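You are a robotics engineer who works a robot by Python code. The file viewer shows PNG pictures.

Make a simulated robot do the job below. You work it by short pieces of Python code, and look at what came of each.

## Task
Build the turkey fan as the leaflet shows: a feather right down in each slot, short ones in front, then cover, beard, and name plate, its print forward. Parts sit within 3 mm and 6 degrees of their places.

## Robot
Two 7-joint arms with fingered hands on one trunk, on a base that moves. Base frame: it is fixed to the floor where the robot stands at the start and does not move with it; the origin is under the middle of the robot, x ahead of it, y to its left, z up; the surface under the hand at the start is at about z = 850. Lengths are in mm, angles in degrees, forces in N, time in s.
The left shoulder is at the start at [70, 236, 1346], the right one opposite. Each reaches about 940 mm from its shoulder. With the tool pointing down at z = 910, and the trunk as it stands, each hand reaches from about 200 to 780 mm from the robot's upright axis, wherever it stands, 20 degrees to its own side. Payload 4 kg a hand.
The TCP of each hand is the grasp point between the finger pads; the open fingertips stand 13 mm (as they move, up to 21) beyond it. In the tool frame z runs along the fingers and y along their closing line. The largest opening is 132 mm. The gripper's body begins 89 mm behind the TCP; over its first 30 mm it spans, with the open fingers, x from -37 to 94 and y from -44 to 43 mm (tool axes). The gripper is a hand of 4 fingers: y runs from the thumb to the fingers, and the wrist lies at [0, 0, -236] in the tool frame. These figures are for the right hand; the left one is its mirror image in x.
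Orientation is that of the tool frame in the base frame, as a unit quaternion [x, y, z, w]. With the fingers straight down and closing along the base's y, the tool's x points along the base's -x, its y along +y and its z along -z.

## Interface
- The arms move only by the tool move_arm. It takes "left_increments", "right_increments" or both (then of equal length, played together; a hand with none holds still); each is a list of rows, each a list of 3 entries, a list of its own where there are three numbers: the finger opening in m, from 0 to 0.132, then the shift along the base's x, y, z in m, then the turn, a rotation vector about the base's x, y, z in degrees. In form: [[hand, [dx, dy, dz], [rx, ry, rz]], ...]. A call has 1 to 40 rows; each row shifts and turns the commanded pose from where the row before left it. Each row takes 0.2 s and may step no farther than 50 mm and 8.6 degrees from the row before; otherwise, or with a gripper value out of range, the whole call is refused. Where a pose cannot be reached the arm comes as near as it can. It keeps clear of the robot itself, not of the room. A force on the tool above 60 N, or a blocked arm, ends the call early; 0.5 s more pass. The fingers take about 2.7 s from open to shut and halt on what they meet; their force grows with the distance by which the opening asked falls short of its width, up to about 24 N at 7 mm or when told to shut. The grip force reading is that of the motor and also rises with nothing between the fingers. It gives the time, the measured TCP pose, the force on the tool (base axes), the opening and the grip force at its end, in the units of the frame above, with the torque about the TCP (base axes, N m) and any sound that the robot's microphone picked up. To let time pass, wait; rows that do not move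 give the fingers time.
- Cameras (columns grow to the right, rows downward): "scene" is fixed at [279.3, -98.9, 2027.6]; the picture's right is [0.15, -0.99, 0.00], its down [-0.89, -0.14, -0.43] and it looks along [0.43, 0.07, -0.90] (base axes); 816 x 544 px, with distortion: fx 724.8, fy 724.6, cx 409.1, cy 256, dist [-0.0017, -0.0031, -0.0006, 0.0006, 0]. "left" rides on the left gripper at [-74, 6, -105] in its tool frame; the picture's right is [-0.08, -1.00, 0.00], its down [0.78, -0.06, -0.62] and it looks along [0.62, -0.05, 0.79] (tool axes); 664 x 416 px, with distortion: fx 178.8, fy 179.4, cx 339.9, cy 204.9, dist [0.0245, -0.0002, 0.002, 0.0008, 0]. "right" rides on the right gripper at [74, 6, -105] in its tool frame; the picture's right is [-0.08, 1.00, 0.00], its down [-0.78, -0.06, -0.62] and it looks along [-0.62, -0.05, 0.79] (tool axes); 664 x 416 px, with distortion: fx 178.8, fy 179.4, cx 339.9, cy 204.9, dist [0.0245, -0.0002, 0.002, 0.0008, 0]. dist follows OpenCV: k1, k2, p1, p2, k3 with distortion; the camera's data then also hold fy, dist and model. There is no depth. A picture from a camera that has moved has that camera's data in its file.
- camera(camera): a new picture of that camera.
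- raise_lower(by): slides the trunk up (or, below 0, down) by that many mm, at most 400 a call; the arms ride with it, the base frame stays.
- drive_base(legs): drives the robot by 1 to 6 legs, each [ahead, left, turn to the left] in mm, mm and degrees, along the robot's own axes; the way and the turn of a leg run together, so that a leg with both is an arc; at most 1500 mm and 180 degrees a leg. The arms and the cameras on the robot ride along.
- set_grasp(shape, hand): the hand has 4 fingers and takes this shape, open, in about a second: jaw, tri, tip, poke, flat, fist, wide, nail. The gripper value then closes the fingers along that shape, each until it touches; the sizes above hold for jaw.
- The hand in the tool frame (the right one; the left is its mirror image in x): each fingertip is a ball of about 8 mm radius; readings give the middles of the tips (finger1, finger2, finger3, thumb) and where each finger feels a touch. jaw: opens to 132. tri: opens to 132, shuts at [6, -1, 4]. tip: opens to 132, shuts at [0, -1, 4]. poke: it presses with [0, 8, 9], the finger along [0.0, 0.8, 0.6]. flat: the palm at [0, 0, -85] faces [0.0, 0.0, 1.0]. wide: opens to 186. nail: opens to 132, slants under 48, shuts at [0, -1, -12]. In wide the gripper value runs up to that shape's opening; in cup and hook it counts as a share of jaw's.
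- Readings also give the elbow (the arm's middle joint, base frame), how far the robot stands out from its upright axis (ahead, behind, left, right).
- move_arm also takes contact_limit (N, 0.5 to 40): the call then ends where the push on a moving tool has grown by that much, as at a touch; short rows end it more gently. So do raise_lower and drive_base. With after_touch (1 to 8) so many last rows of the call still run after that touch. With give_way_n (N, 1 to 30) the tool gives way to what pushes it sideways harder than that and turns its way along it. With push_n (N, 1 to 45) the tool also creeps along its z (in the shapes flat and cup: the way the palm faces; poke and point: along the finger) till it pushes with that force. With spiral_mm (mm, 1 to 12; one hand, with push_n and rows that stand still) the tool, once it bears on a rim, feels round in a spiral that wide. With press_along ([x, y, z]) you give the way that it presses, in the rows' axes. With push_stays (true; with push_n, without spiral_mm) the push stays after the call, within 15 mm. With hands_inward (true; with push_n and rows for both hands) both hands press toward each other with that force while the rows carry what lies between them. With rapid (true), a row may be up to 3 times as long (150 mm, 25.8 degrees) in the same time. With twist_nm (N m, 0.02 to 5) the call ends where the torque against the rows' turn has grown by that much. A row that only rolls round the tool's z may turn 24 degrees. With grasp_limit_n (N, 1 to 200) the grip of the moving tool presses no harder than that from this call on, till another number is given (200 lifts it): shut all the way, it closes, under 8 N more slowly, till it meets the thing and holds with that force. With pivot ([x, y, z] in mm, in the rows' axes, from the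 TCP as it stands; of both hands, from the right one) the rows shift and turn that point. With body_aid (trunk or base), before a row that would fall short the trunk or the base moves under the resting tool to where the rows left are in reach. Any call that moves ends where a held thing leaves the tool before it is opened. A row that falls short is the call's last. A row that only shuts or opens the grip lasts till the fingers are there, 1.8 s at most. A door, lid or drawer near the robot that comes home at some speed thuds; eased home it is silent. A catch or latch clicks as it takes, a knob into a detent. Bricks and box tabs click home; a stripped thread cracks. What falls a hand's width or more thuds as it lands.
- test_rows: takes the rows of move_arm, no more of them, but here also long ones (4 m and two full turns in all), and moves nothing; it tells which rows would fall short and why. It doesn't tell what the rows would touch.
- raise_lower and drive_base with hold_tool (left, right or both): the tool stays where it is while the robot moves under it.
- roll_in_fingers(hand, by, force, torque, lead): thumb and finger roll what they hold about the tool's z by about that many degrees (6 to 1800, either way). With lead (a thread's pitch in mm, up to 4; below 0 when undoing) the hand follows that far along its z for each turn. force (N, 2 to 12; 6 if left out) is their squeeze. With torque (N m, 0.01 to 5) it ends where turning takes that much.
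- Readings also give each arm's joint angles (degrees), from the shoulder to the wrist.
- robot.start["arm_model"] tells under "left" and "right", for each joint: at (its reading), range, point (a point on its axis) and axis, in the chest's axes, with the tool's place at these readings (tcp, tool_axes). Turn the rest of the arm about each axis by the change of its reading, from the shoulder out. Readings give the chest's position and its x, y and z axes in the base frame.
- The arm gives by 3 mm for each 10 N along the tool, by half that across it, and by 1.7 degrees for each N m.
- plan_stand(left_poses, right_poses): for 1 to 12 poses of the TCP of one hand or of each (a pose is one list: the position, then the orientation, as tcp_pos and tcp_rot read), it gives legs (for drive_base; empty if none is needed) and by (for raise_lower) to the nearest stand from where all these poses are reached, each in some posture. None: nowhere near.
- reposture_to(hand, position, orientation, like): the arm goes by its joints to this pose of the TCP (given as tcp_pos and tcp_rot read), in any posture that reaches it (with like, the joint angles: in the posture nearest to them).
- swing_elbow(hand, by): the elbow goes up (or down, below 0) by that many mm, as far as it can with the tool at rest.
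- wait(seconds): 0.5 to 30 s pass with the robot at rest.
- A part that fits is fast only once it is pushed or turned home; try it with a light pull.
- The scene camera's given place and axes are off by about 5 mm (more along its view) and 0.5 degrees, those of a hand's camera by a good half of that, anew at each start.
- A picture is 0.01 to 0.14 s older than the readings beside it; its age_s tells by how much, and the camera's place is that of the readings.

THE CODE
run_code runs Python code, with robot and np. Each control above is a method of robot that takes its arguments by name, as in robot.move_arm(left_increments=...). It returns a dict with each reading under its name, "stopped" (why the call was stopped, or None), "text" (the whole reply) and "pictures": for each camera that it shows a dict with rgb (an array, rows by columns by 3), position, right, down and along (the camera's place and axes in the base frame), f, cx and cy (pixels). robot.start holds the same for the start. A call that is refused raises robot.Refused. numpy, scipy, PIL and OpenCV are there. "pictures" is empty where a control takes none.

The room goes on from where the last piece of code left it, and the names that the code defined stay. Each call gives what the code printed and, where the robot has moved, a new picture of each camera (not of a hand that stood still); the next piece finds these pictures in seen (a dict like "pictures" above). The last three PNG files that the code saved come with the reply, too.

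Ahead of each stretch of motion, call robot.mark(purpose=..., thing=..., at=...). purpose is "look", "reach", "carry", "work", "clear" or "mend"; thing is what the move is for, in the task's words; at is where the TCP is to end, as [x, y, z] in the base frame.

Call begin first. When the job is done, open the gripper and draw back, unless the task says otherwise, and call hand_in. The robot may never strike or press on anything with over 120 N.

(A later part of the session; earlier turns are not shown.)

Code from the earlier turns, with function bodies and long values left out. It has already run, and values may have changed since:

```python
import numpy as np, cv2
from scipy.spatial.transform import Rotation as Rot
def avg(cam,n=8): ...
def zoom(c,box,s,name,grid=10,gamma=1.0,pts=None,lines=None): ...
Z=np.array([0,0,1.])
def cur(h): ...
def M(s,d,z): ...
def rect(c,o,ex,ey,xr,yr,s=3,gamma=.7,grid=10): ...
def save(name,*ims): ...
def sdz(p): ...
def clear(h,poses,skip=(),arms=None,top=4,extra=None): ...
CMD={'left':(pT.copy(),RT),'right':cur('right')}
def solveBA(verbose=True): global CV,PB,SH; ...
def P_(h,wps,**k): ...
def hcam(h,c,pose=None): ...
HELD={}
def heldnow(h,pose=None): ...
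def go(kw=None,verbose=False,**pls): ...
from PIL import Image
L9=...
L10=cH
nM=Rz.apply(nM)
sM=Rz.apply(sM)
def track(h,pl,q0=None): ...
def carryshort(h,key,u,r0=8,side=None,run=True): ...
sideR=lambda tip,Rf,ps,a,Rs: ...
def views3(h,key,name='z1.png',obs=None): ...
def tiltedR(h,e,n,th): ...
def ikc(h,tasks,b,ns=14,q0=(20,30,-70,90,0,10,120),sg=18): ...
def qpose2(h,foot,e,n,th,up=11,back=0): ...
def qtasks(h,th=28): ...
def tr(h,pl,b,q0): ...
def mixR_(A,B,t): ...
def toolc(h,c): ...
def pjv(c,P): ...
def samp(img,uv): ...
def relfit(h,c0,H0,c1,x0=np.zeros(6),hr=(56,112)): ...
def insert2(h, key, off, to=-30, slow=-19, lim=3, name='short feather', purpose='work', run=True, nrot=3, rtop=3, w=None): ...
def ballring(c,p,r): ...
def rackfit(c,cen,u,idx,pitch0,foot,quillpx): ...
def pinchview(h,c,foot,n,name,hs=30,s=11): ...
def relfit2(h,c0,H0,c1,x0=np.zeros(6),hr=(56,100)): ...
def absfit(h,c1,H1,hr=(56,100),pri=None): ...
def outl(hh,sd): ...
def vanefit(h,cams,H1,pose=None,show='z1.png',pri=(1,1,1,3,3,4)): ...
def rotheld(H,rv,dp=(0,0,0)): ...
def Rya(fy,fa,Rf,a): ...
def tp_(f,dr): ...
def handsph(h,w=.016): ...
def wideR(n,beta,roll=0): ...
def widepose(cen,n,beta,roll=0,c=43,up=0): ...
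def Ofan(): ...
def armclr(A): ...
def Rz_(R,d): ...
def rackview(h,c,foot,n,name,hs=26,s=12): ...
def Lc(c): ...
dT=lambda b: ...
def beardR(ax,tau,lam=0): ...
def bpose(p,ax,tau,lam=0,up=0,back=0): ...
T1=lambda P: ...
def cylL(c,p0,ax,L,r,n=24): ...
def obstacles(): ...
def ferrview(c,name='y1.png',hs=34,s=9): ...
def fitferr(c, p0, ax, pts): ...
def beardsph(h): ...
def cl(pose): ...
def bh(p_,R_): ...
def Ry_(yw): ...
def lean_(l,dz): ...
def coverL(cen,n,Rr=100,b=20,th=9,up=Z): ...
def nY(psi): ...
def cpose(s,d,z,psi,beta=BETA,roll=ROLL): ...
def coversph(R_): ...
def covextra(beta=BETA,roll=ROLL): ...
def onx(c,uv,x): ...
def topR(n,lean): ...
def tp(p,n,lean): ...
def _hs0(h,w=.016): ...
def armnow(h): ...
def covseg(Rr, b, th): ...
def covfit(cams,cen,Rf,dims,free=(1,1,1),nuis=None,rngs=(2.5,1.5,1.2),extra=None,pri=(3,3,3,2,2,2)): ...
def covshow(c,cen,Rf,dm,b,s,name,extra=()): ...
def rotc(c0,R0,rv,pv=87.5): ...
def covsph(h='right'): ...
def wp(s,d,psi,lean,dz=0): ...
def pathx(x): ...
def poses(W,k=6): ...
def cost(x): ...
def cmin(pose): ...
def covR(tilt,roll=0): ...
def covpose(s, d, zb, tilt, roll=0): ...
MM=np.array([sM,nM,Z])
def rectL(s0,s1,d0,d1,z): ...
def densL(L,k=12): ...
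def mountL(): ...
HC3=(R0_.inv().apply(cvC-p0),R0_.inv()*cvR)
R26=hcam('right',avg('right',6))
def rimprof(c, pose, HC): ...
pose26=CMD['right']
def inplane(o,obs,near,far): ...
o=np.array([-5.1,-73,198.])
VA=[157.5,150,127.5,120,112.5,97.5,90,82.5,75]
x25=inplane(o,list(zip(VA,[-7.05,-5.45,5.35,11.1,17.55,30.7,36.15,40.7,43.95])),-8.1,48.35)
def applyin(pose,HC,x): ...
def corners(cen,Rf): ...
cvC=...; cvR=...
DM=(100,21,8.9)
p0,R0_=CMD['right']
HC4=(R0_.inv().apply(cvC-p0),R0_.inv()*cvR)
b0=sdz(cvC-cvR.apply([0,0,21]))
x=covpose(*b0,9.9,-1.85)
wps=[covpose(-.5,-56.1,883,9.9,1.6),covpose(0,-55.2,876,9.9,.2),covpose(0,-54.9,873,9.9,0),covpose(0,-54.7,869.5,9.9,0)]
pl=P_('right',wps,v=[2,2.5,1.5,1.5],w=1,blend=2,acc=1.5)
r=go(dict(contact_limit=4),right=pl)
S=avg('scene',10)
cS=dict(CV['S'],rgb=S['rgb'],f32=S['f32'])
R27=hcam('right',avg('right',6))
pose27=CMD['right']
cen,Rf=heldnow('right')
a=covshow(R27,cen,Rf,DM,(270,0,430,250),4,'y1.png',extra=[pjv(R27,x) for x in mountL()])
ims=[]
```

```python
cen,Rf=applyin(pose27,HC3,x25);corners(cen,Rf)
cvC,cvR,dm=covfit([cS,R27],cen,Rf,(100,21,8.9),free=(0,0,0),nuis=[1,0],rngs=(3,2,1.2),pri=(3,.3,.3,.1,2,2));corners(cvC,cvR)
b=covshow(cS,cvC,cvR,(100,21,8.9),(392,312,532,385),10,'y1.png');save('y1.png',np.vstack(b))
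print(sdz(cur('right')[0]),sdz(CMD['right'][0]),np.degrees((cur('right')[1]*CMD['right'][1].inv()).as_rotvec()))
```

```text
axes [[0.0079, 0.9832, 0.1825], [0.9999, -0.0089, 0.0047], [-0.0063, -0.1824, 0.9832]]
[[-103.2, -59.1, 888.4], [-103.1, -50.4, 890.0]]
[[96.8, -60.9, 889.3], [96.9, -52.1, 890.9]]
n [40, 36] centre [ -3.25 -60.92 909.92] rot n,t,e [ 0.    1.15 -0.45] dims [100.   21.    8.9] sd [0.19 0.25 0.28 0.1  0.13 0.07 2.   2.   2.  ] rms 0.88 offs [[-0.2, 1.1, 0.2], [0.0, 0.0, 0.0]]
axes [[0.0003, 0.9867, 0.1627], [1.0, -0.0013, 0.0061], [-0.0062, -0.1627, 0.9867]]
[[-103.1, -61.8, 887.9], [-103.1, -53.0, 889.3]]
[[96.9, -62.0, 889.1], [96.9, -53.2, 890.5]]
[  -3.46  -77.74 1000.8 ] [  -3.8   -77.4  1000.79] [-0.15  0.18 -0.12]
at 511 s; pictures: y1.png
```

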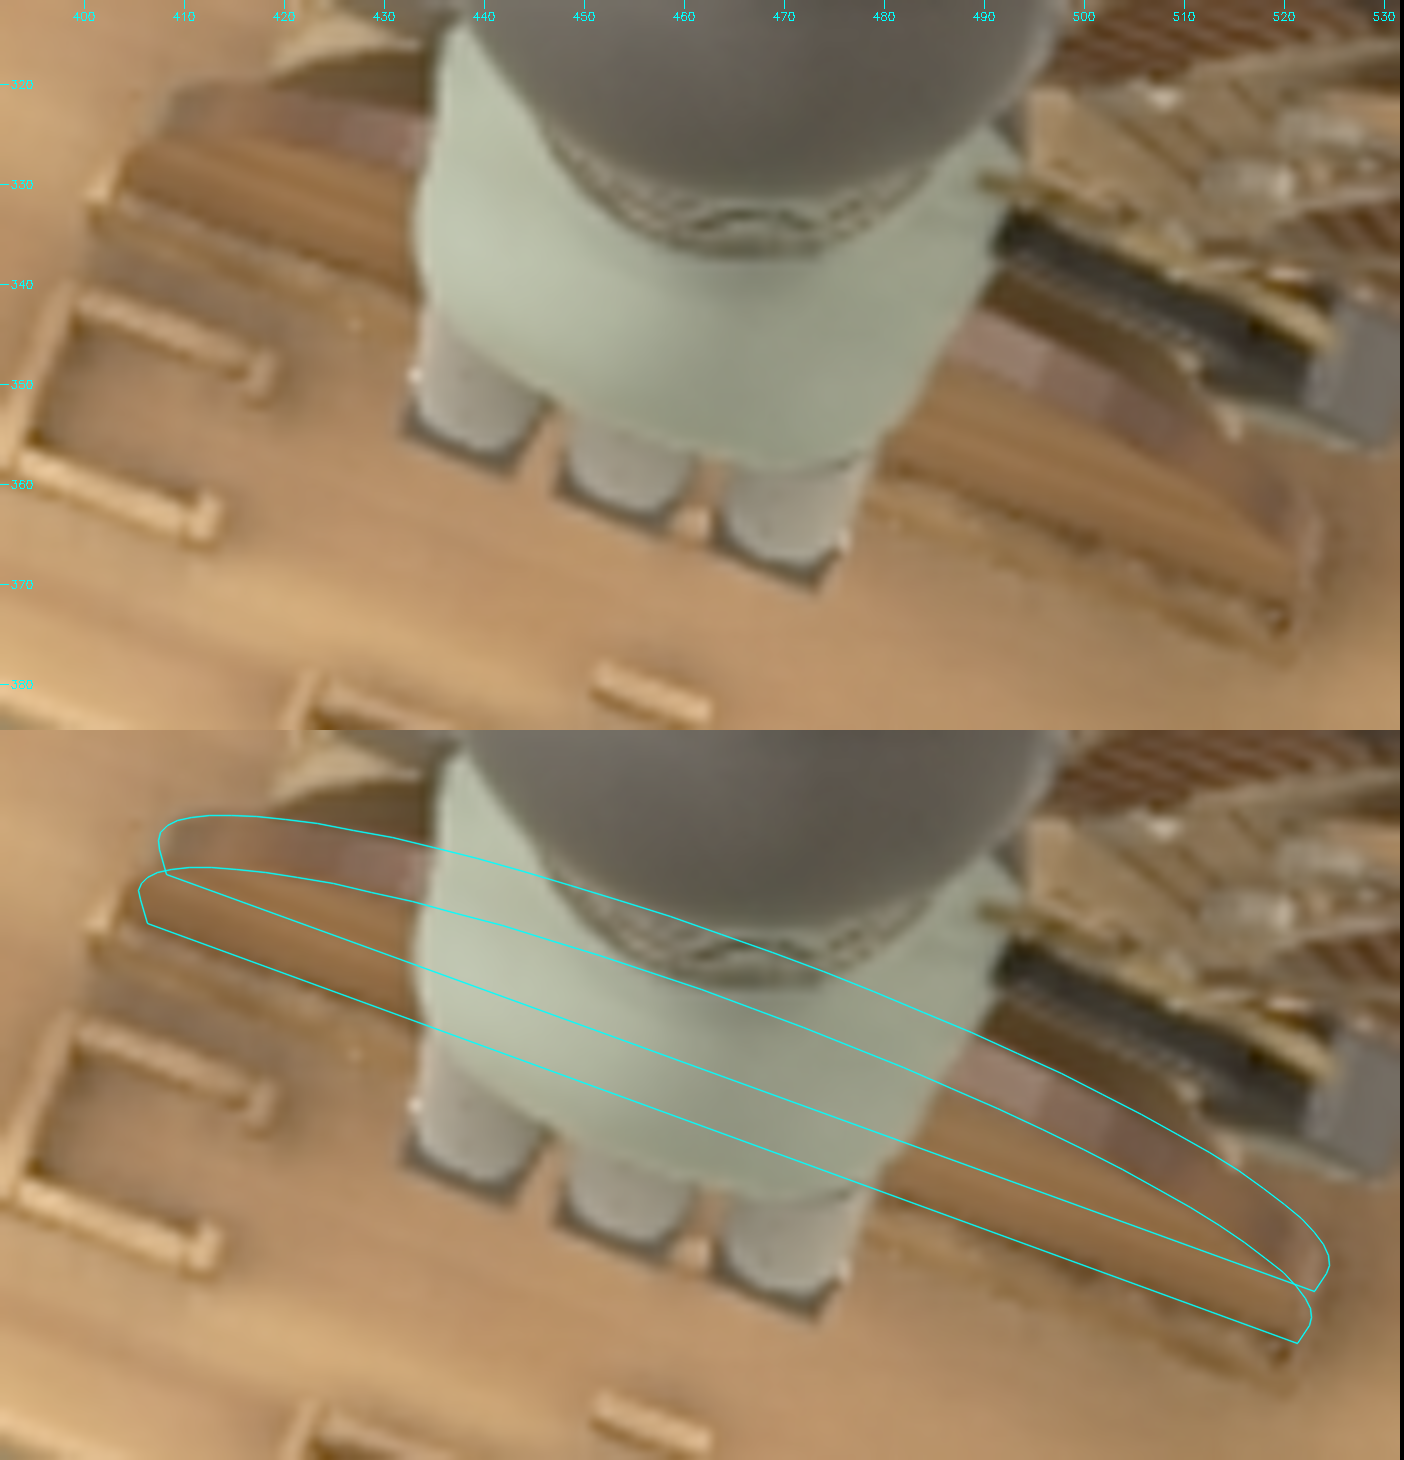

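```python
p0,R0_=CMD['right'];HC5=(R0_.inv().apply(cvC-p0),R0_.inv()*cvR);HELD['right']=HC5
b0=sdz(cvC-cvR.apply([0,0,21]));print(b0);x=covpose(*b0,9.4,.35);print(x[0]-p0,np.degrees((x[1]*R0_.inv()).as_rotvec()))
wA=[covpose(-3.0,-57.5,892,9.5,-.3),covpose(-2.6,-57.8,894.5,9.6,-1.8)]
wB=[covpose(-2.5,-57.3,890,9.6,-1.8),covpose(-.4,-57.2,889.5,9.6,-1.8),covpose(-.4,-56.7,883,9.6,-1.8),covpose(-1.3,-56.1,876,9.6,-.1),covpose(-1.3,-55.8,873,9.6,0),covpose(-1.3,-55.6,869.5,9.6,0)]
for x in wA+wB[:-1]: clear('right',[(*x,.010)],top=3)
robot.mark(purpose='carry',thing='cover',at=wB[-2][0].tolist())
pl=P_('right',wA,v=3,w=1,blend=1.5,acc=1);r=go(right=pl);print(MM@np.array(r['right_wrist_force']))
pl=P_('right',wB,v=[1.8,1.2,2,2.5,1.5,1.5],w=1,blend=.8,acc=1.5)
r=go(dict(contact_limit=4),right=pl);print(r['stopped'])
cen,Rf=heldnow('right',cur('right'));print('bottom',sdz(cen-Rf.apply([0,0,DM[1]])),'F in M',MM@np.array(r['right_wrist_force']))
S=avg('scene',10);cS=dict(CV['S'],rgb=S['rgb'],f32=S['f32']);R28=hcam('right',avg('right',6));pose28=CMD['right']
cen,Rf=heldnow('right')
a=covshow(R28,cen,Rf,DM,(270,0,430,250),4,'y1.png',extra=[pjv(R28,x) for x in mountL()]);save('y1.png',a[0],a[1])
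save('y2.png',np.vstack([rect(c,M(0,0,889.5),-sM,nM,(-120,120),(-85,-30),s=6,gamma=.7) for c in(cS,R28)]))
```

```text
[ -3.12 -57.5  889.2 ]
[-0.06  0.03 -0.01] [-0.01 -0.03 -0.02]
right clear [('f-0.5', 5.1, 0, 56), ('m-0.5', 11.0, 0, 56), ('f0.5', 11.8, 0, 56)]
right clear [('f0.5', 7.9, 0, 56), ('f-0.5', 9.9, 0, 56), ('m0.5', 12.8, 0, 56)]
right clear [('f0.5', 7.1, 0, 56), ('f-0.5', 9.5, 0, 56), ('m0.5', 11.9, 0, 56)]
right clear [('f0.5', 5.0, 0, 56), ('m0.5', 10.9, 0, 56), ('f-0.5', 11.6, 0, 56)]
right clear [('f0.5', 4.7, 0, 56), ('m0.5', 10.4, 0, 56), ('f-0.5', 11.2, 0, 56)]
right clear [('f-0.5', 5.8, 0, 56), ('hub', 9.3, 0, 45), ('f0.5', 10.2, 0, 56)]
right clear [('f-0.5', 5.3, 0, 56), ('hub', 7.9, 0, 46), ('m-0.5', 9.8, 0, 56)]
right rows 4 err [-0.13  0.85 -0.15] [-0.11 -0.13 -0.41]
stopped: None clock 512.5
right pos [640.6, -120.2, 1005.8] rot [-0.614, 0.785, -0.072, 0.04] F [0.7, -0.2, -0.4] w 4.5 gf 12.1 q [91.0, -7.7, -115.1, 97.1, -68.6, -10.8, 15.1] elbow [578.3, -359.8, 1436.4]
[-0.05  0.73 -0.4 ]
right rows 17 err [-2.6   3.62 13.79] [-1.84  0.25 -0.71]
stopped: stopped in row 10 (right hand): the force on the tool changed by as much as was asked; the commanded pose now lies on the row's line, as far along as the tool got clock 515.0
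right pos [639.8, -120.1, 994.8] rot [-0.614, 0.785, -0.072, 0.04] F [-0.4, -1.4, 0.8] w 4.4 gf 12.1 q [89.9, -8.2, -115.9, 95.7, -67.9, -11.4, 14.2] elbow [579.1, -355.1, 1432.2]
stopped in row 10 (right hand): the force on the tool changed by as much as was asked; the commanded pose now lies on the row's line, as far along as the tool got
bottom [ -2.16 -58.64 883.41] F in M [-1.45 -0.1   0.8 ]
at 515 s; pictures: scene, right, y1.png, y2.png
```

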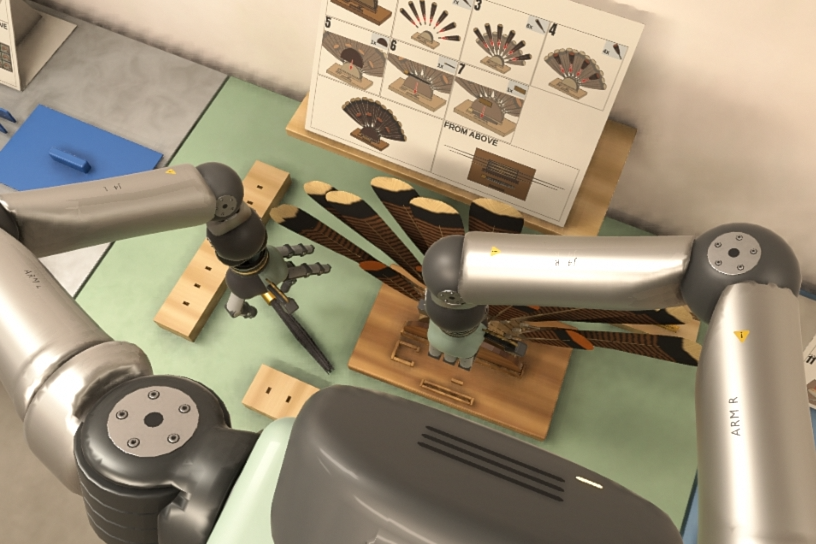

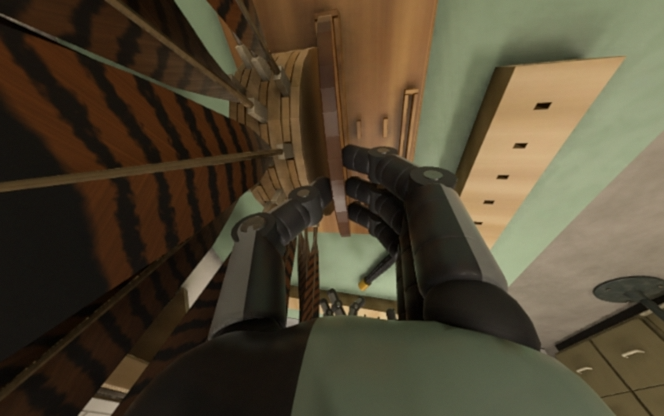

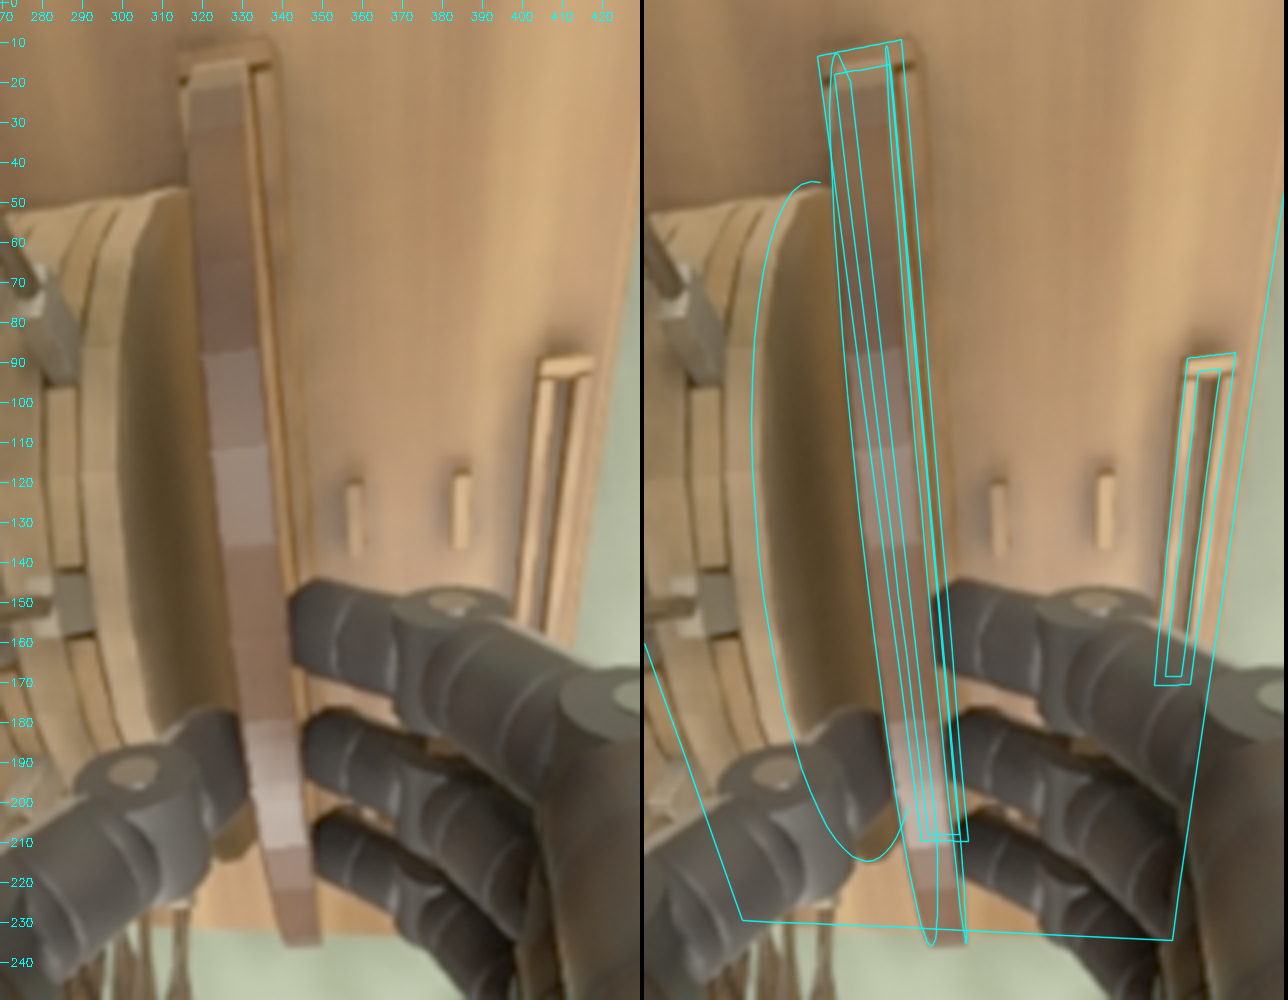

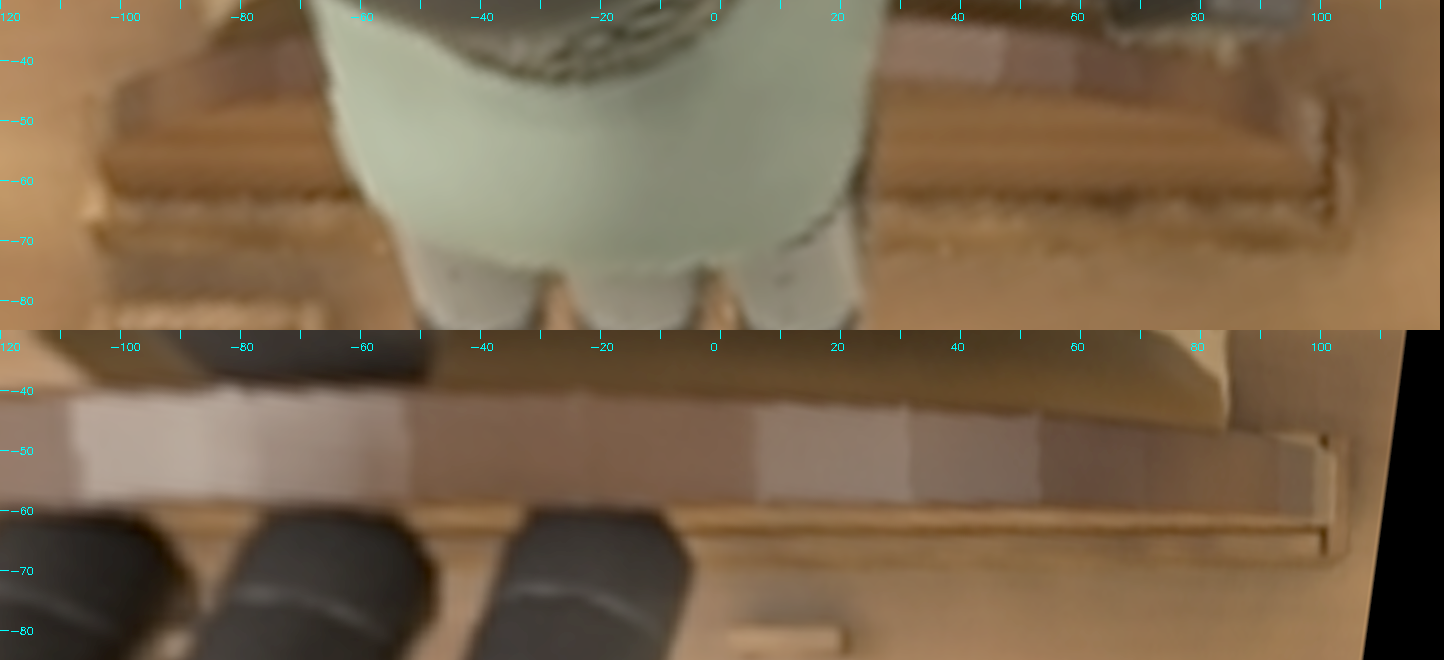

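```python
o_,pk=rimprof(R28,pose28,HC3)
print(r['text'][r['text'].find('right_tcp'):][:420])
print(sdz(cur('right')[0]),sdz(CMD['right'][0]),MM@np.degrees((cur('right')[1]*CMD['right'][1].inv()).as_rotvec()))
ims=[]
for c in(L9,L10):
    uv=pjv(c,np.array([M(45,-40,889),M(-110,-40,889),M(45,-145,873),M(-110,-145,873)]));print(uv.round())
zoom(L9,(290,0,480,200),6,'y1.png',10,gamma=.7);zoom(L10,(270,0,520,240),5,'y2.png',10,gamma=.7)
```

```text
cam [ -5.1 -73.  198. ] [(np.float64(-8.7), 171.3, np.float64(2.3)), (np.float64(-7.7), 163.8, np.float64(4.1)), (np.float64(-7.25), 159.7, np.float64(1.7)), (np.float64(-6.7), 156.3, np.float64(3.4)), (np.float64(-5.2), 149.9, np.float64(0.8)), (np.float64(-4.4), 147.2, np.float64(0.3)), (np.float64(-3.1), 143.6, np.float64(0.4)), (np.float64(-1.15), 139.2, np.float64(0.4)), (np.float64(0.05), 136.8, np.float64(0.4)), (np.float64(0.7), 135.6, np.float64(0.5)), (np.float64(5.35), 128.2, np.float64(2.6)), (np.float64(7.35), 125.4, np.float64(0.2)), (np.float64(8.65), 123.7, np.float64(0.3)), (np.float64(9.45), 122.7, np.float64(0.3)), (np.float64(10.95), 120.9, np.float64(2.3)), (np.float64(17.35), 113.5, np.float64(2.2)), (np.float64(24.05), 106.0, np.float64(0.3)), (np.float64(29.25), 100.0, np.float64(0.2)), (np.float64(30.45), 98.5, np.float64(2.5)), (np.float64(31.3), 97.4, np.float64(0.2)), (np.float64(32.2), 96.3, np.float64(1.3)), (np.float64(33.8), 94.1, np.float64(0.6)), (np.float64(35.45), 91.8, np.float64(1.8)), (np.float64(36.85), 89.7, np.float64(1.0)), (np.float64(38.15), 87.7, np.float64(0.4)), (np.float64(40.6), 83.4, np.float64(5.5)), (np.float64(43.95), 75.9, np.float64(2.2)), (np.float64(46.95), 65.4, np.float64(0.3)), (np.float64(48.65), 48.7, np.float64(7.1)), (np.float64(50.3), 50.3, np.float64(0.4)), (np.float64(52.5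), 52.5, np.float64(0.5)), (np.float64(54.2), 54.2, np.float64(0.6))]
right_tcp_pos: [639.8, -120.1, 994.8]
right_tcp_rot: [-0.614, 0.785, -0.072, 0.04]
right_wrist_force: [-0.4, -1.4, 0.8]
right_ft_torque: [0.01, 0.0, -0.01]
right_grip_width: 4.4
right_gripper_force: 12.1
right_shape: jaw
right_fingertips: [[23.2, 8.0, 4.6], [-0.3, 9.0, 4.6], [-22.7, 10.1, 4.8], [0.2, -13.1, 3.5]]
right_touch: [[22.9, 1.7, 5.6], [-0.1, 3.0, 5.8], [-22.7, 4.7, 5.5], [0.1, -6.0, 3.5]]
right_joint angles
[  1.73 -79.26 994.8 ] [  3.19 -77.1  995.08] [-0.15 -0.08 -0.41]
[[516. -19.]
 [430. 173.]
 [325.  19.]
 [348. 177.]]
[[656. -88.]
 [450. 198.]
 [317.  -7.]
 [349. 200.]]
at 515 s; pictures: y1.png, y2.png
```

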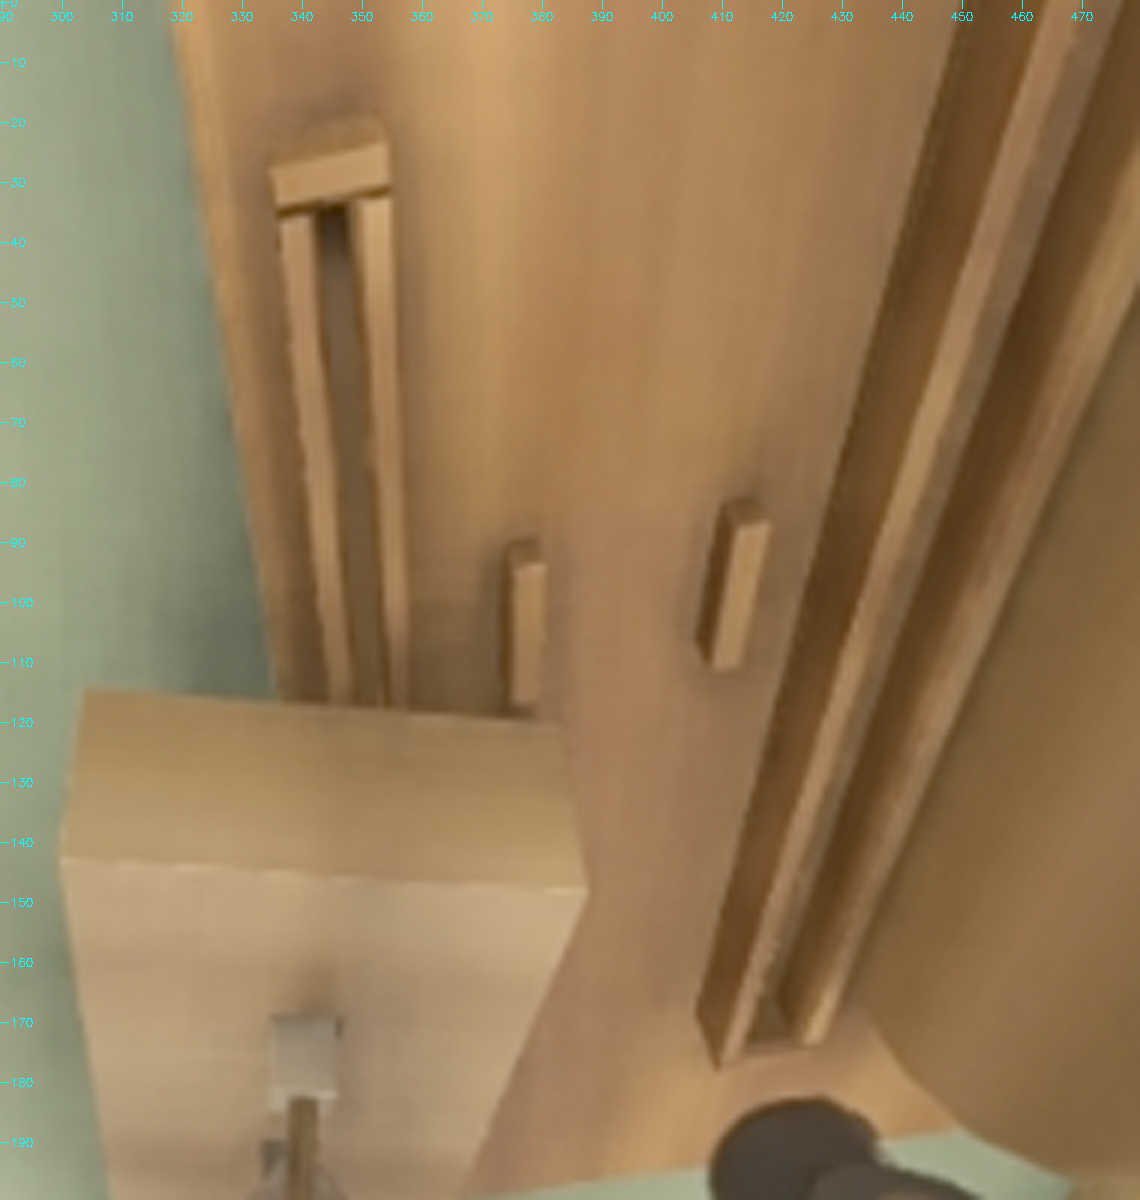

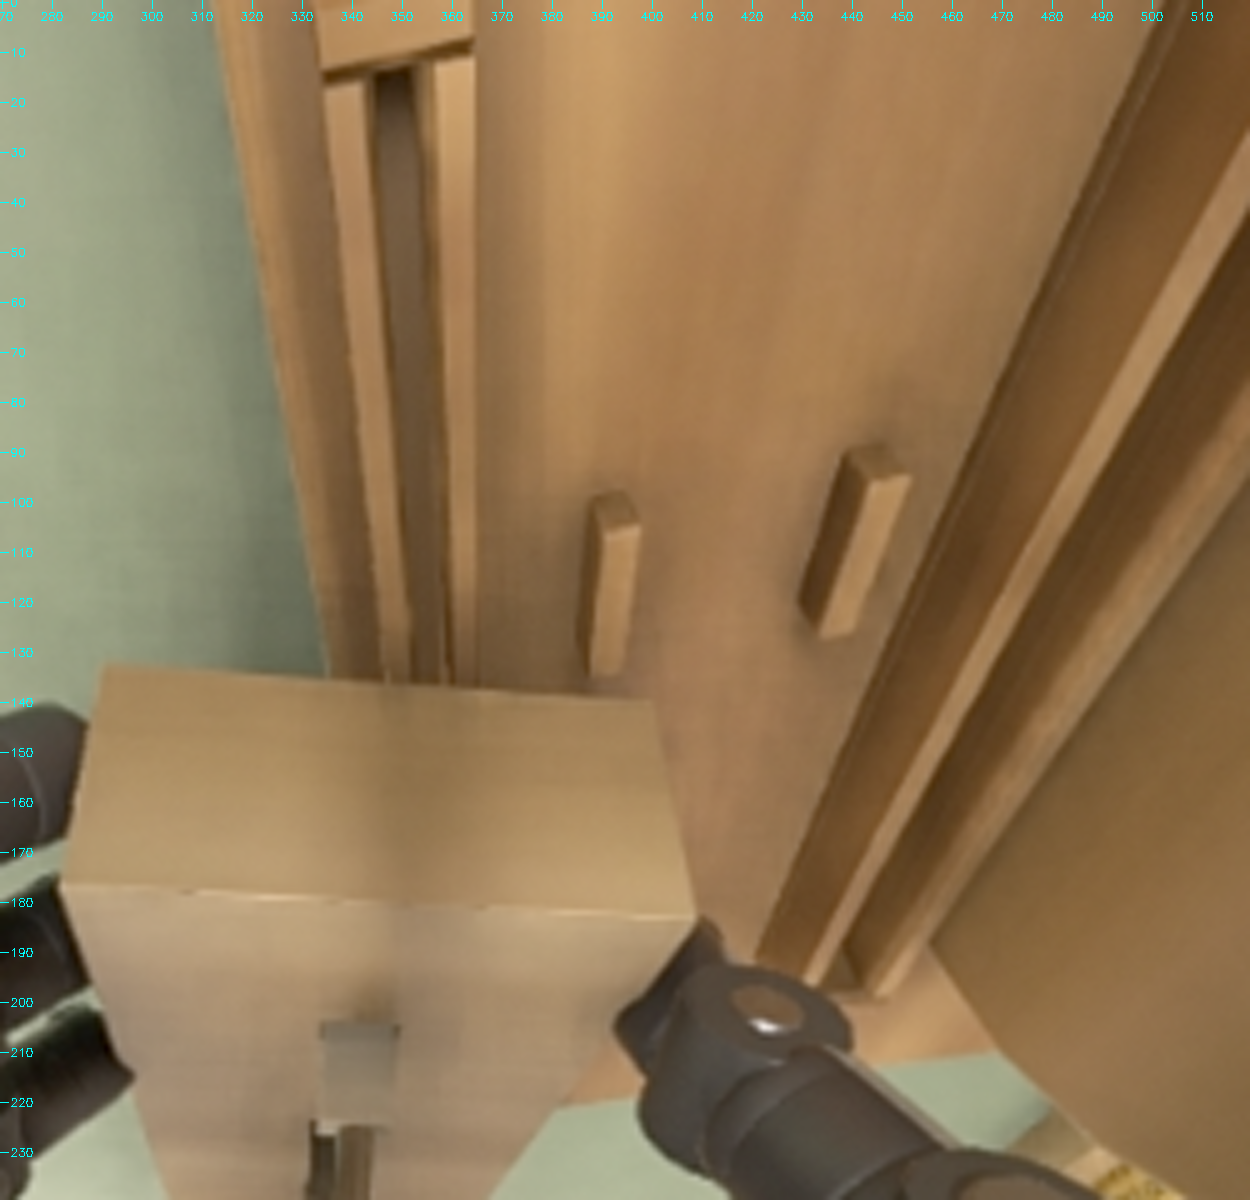

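```python
R28a=hcam('right',R28,cur('right'))
x28=inplane(o,list(zip(VA,[-6.7,-5.2,5.35,10.95,17.35,30.45,35.9,40.6,43.95])),-7.7,48.65)
HC5i=(HC3[0]+HC3[1].apply([0,x28[0],x28[1]]),HC5[1]*Rot.from_euler('x',x28[2]-x25[2],degrees=True))
pa=cur('right');cen,Rf=pa[0]+pa[1].apply(HC5i[0]),pa[1]*HC5i[1]
cvC,cvR,dm=covfit([cS,R28a],cen,Rf,DM,free=(0,0,0),nuis=[1,0],rngs=(3,2,1.2),pri=(3,.3,.3,.1,2,2));corners(cvC,cvR)
save('y2.png',np.vstack([rect(c,M(0,0,889.5),-sM,nM,(-20,120),(-145,-35),s=5,gamma=.7) for c in(R28,R28a)]))
pin=pa[0]+pa[1].apply([0,-1,4.3]);print('pinch',sdz(pin),'in cover',cvR.inv().apply(pin-cvC))
for ln,tl,zb in((15,6,873),(18,5,875),(22,3,879),(22,2,879),(25,2,877),(25,1,878),(30,0,877)):
    t=np.radians(tl);pp=M(-1.3,-56.3-108.5*np.sin(t)-2.5,zb+108.5*np.cos(t));x=tp(pp,nM,ln);print(ln,tl,zb,end=' ');clear('right',[(*x,.010)],top=4)
```

```text
[  1.24  -0.42   1.55 100.  ] sd [0.29 0.63 0.13 0.3 ] [-0.2  0.2 -0.4  0.1  0.2 -0.4  1.3 -0.9 -0.1  0.3  0.1 -0. ]
n [38, 37] centre [ -0.01 -62.51 903.88] rot n,t,e [-0.    0.18  0.13] dims [100.   21.    8.9] sd [0.14 0.22 0.27 0.1  0.09 0.06 2.   2.   2.  ] rms 0.94 offs [[1.4, -0.9, 0.7], [0.0, 0.0, 0.0]]
axes [[-0.0045, 0.9861, 0.1662], [0.9999, 0.0071, -0.0152], [0.0162, -0.1661, 0.986]]
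[[-100.3, -64.1, 884.0], [-100.4, -55.3, 885.4]]
[[99.7, -62.7, 880.9], [99.6, -53.9, 882.4]]
pinch [  1.57 -77.58 990.72] in cover [-0.43  0.15 88.15]
15 6 873 right clear [('hub', 5.0, 0, 45), ('f-0.5', 7.0, 0, 56), ('f0.5', 9.5, 0, 56), ('m-0.5', 11.8, 0, 56)]
18 5 875 right clear [('hub', 5.1, 0, 45), ('f-0.5', 6.8, 0, 56), ('f0.5', 9.4, 0, 56), ('m-0.5', 12.7, 0, 56)]
22 3 879 right clear [('hub', 6.8, 0, 45), ('f-0.5', 7.5, 0, 56), ('f0.5', 10.0, 0, 56), ('m-0.5', 13.4, 0, 56)]
22 2 879 right clear [('hub', 6.1, 0, 45), ('f-0.5', 7.2, 0, 55), ('f0.5', 9.7, 0, 55), ('m-0.5', 11.7, 0, 56)]
25 2 877 right clear [('hub', 5.0, 0, 45), ('f-0.5', 7.8, 0, 56), ('f0.5', 10.2, 0, 56), ('m-0.5', 14.6, 0, 56)]
25 1 878 right clear [('hub', 5.2, 0, 45), ('f-0.5', 7.3, 0, 56), ('f0.5', 9.9, 0, 56), ('m-0.5', 12.8, 0, 56)]
30 0 877 right clear [('hub', 4.9, 0, 45), ('f-0.5', 8.2, 0, 56), ('f0.5', 10.6, 0, 56), ('m-0.5', 16.0, 0, 56)]
at 515 s; pictures: y2.png
```

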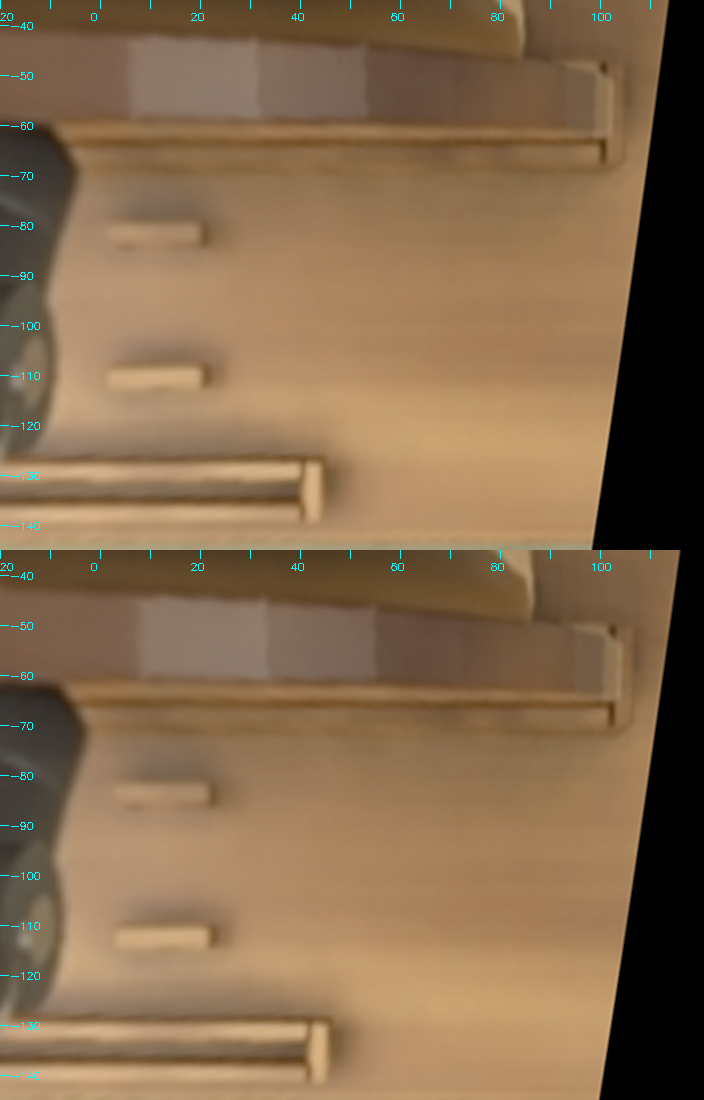

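```python
PIN=np.array([0,-1,4.3])
def covlean(s,d,zb,tilt,roll,extra):
    p,R=covpose(s,d,zb,tilt,roll);pin=p+R.apply(PIN);ax=np.cross(Z,nM)
    R2=Rot.from_rotvec(-ax*np.radians(extra))*R;return pin-R2.apply(PIN),R2
wC=[covlean(-1.3,-56.6,882.5,6,-.3,6),covlean(-1.3,-56.3,880,2,0,22),covlean(-1.3,-56.3,876.5,2,0,24)]
for x in wC: print(sdz(x[0]+x[1].apply(PIN)),np.degrees(np.arcsin(MM@x[1].apply([0,0,1])))[:2]);clear('right',[(*x,.010)],top=3)
pl=P_('right',wC,v=[3,3,1.5],w=2.2,blend=2,acc=1.5);As=track('right',pl);clear('right',[(p,R,.010) for p,R,_ in pl],arms=As,top=5);print(len(pl))
```

```text
[ -0.71 -68.51 990.88] [-0.14 11.54]
right clear [('f-0.5', 6.7, 0, 56), ('m-0.5', 7.3, 0, 56), ('m0.5', 9.4, 0, 56)]
[ -1.28 -60.62 988.95] [ 0.16 23.54]
right clear [('f-0.5', 5.7, 0, 56), ('hub', 7.3, 0, 45), ('m-0.5', 10.7, 0, 56)]
[ -1.28 -60.62 985.45] [ 0.16 25.54]
right clear [('hub', 4.5, 0, 45), ('f-0.5', 6.4, 0, 56), ('f0.5', 11.1, 0, 55)]
right track margins [15, 15, 15, 16, 15, 15, 14, 14, 13, 13, 12, 12, 12] end q [  88.  -11. -121.  101.  -70.  -31.   24.]
right clear [('hub', 4.5, 12, 45), ('f0.5', 4.7, 0, 56), ('f-0.5', 5.8, 9, 56), ('m-0.5', 7.9, 4, 56), ('m0.5', 9.4, 3, 56)]
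13
at 515 s; pictures: none, as the robot has not moved
```

```python
robot.mark(purpose='work',thing='cover',at=wC[-1][0].tolist())
r=go(dict(contact_limit=7,grasp_limit_n=6),right=pl);print(r['stopped'])
print('F in M',MM@np.array(r['right_wrist_force']),'pinch',sdz(CMD['right'][0]+CMD['right'][1].apply(PIN)))
print(r['text'][r['text'].find('right_tcp'):][:420])
S=avg('scene',10);cS=dict(CV['S'],rgb=S['rgb'],f32=S['f32']);R29=hcam('right',avg('right',6));pose29=CMD['right']
Rf=covR(2);cen=M(-.3,-56.3,876.5)+Rf.apply([0,0,21])
a=covshow(R29,cen,Rf,DM,(250,0,430,260),4,'y1.png',extra=[pjv(R29,x) for x in mountL()]);save('y1.png',a[0],a[1])
b=covshow(cS,cen,Rf,DM,(392,305,532,385),9,'y2.png');save('y2.png',np.vstack(b))
```

```text
right rows 12 err [-2.01  1.84  2.  ] [ 0.31  0.09 -0.23]
stopped: None clock 517.5
right pos [652.7, -124.5, 990.9] rot [-0.603, 0.767, -0.167, 0.143] F [-1.6, -0.6, 2.1] w 5.3 gf 5.6 q [89.4, -11.7, -121.1, 101.8, -69.2, -30.4, 25.2] elbow [577.8, -335.0, 1425.5]
None
F in M [-0.92 -1.44  2.1 ] pinch [ -1.28 -60.62 985.45]
right_tcp_pos: [652.7, -124.5, 990.9]
right_tcp_rot: [-0.603, 0.767, -0.167, 0.143]
right_wrist_force: [-1.6, -0.6, 2.1]
right_ft_torque: [0.04, 0.12, 0.0]
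right_grip_width: 5.3
right_gripper_force: 5.6
right_shape: jaw
right_fingertips: [[23.0, 9.3, 4.9], [0.7, 10.1, 4.4], [-22.7, 10.1, 4.8], [-1.1, -15.2, 4.2]]
right_touch: [[23.0, 3.1, 6.2], [0.1, 3.1, 7.7], [-23.4, 4.5, 7.0], [0.1, -9.3, 0.1]]
right_joint angles:
at 518 s; pictures: scene, right, y1.png, y2.png
```

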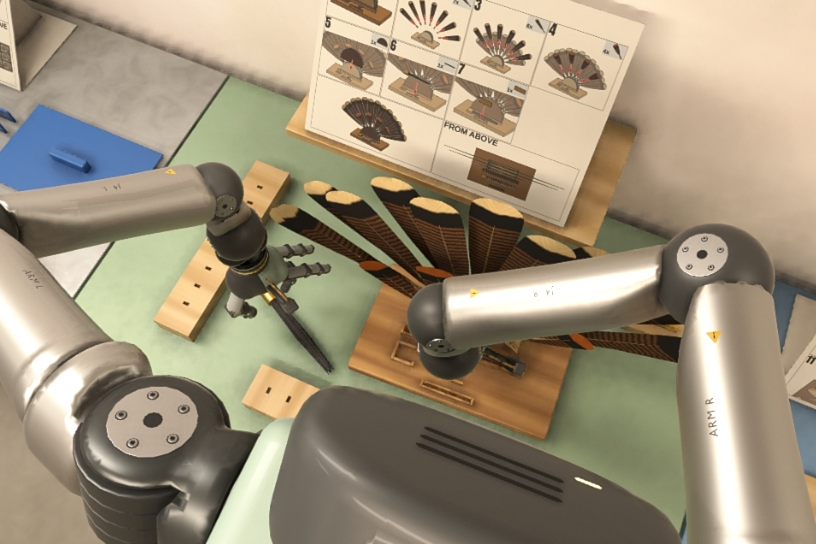

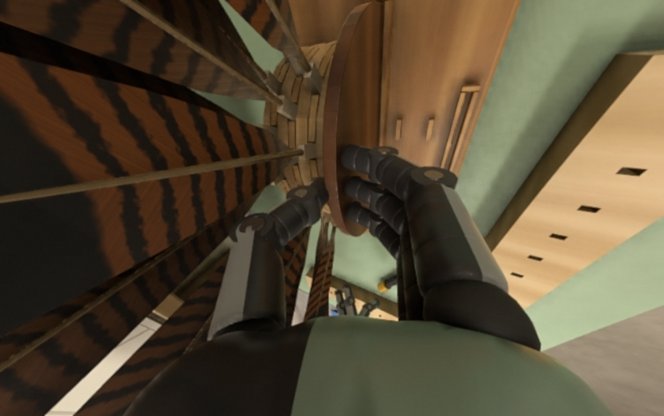

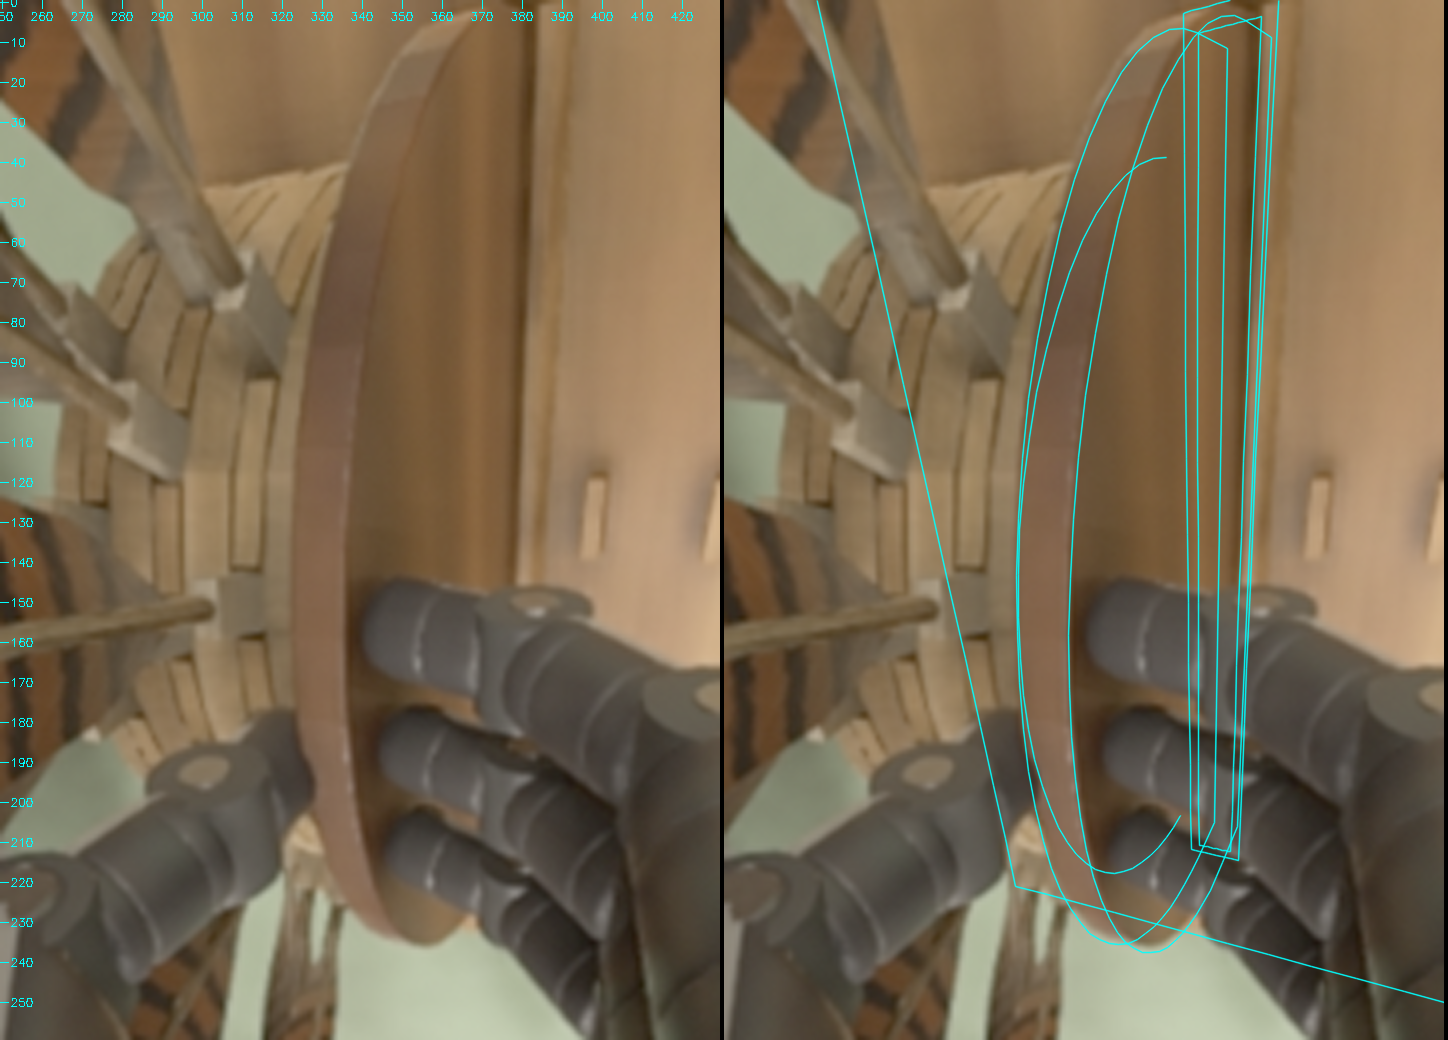

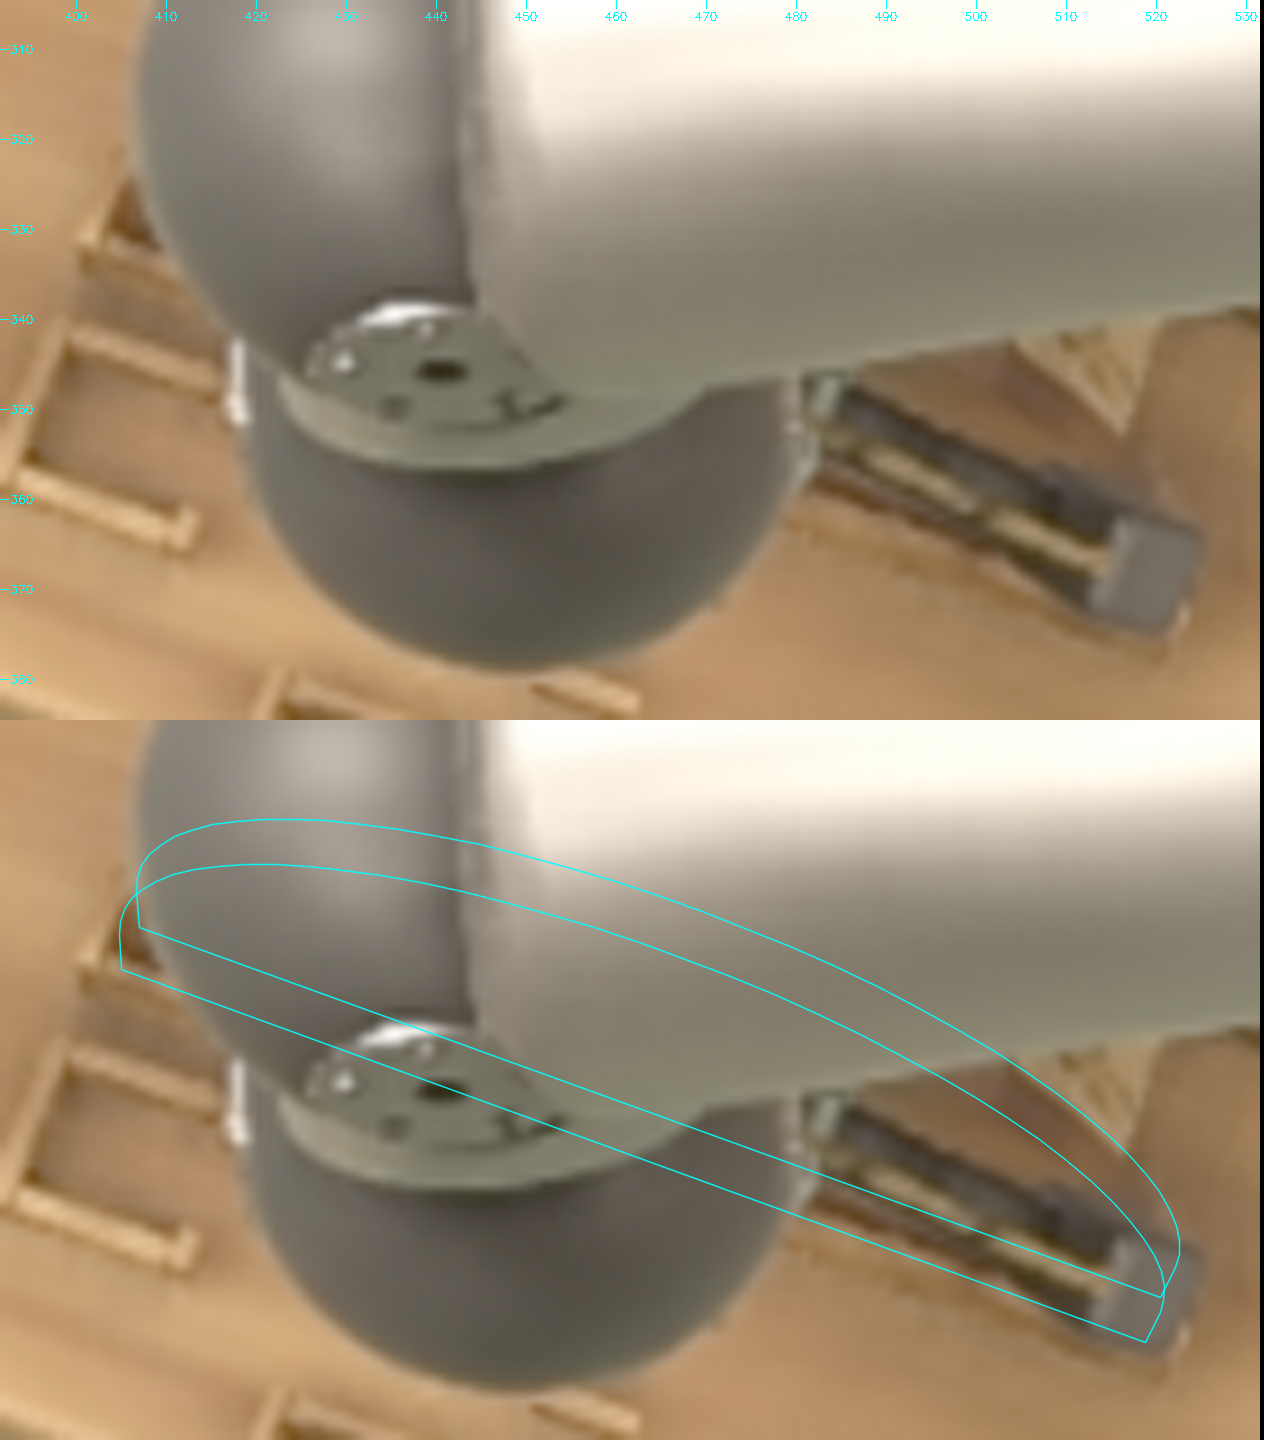

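```python
cvC,cvR,dm=covfit([R29],cen,Rf,DM,free=(0,0,0),nuis=[0],rngs=(5,3,2,1.2),pri=(3,3,3,3,2,1));corners(cvC,cvR)
a=covshow(R29,cvC,cvR,DM,(310,0,410,130),7,'y1.png',extra=[pjv(R29,x) for x in mountL()[:2]]);save('y1.png',a[0],a[1])
save('y2.png',np.vstack([rect(R29,M(0,0,889.5),-sM,nM,(-20,120),(-145,-35),s=5,gamma=.7),rect(R29,M(0,-61,0),-sM,Z,(-20,120),(865,1005),s=5,gamma=.6)]))
```

```text
n [35] centre [ -1.73 -56.19 897.14] rot n,t,e [-2.44 -0.35  0.05] dims [100.   21.    8.9] sd [0.19 0.12 0.2  0.7  0.13 0.08 2.   2.   2.  ] rms 0.56 offs [[0.0, 0.0, 0.0]]
axes [[0.0009, 0.9992, 0.041], [0.9991, 0.0008, -0.0426], [0.0425, -0.041, 0.9983]]
[[-102.5, -59.9, 880.3], [-102.5, -51.0, 880.6]]
[[97.3, -59.7, 871.7], [97.3, -50.8, 872.1]]
at 518 s; pictures: y1.png, y2.png
```

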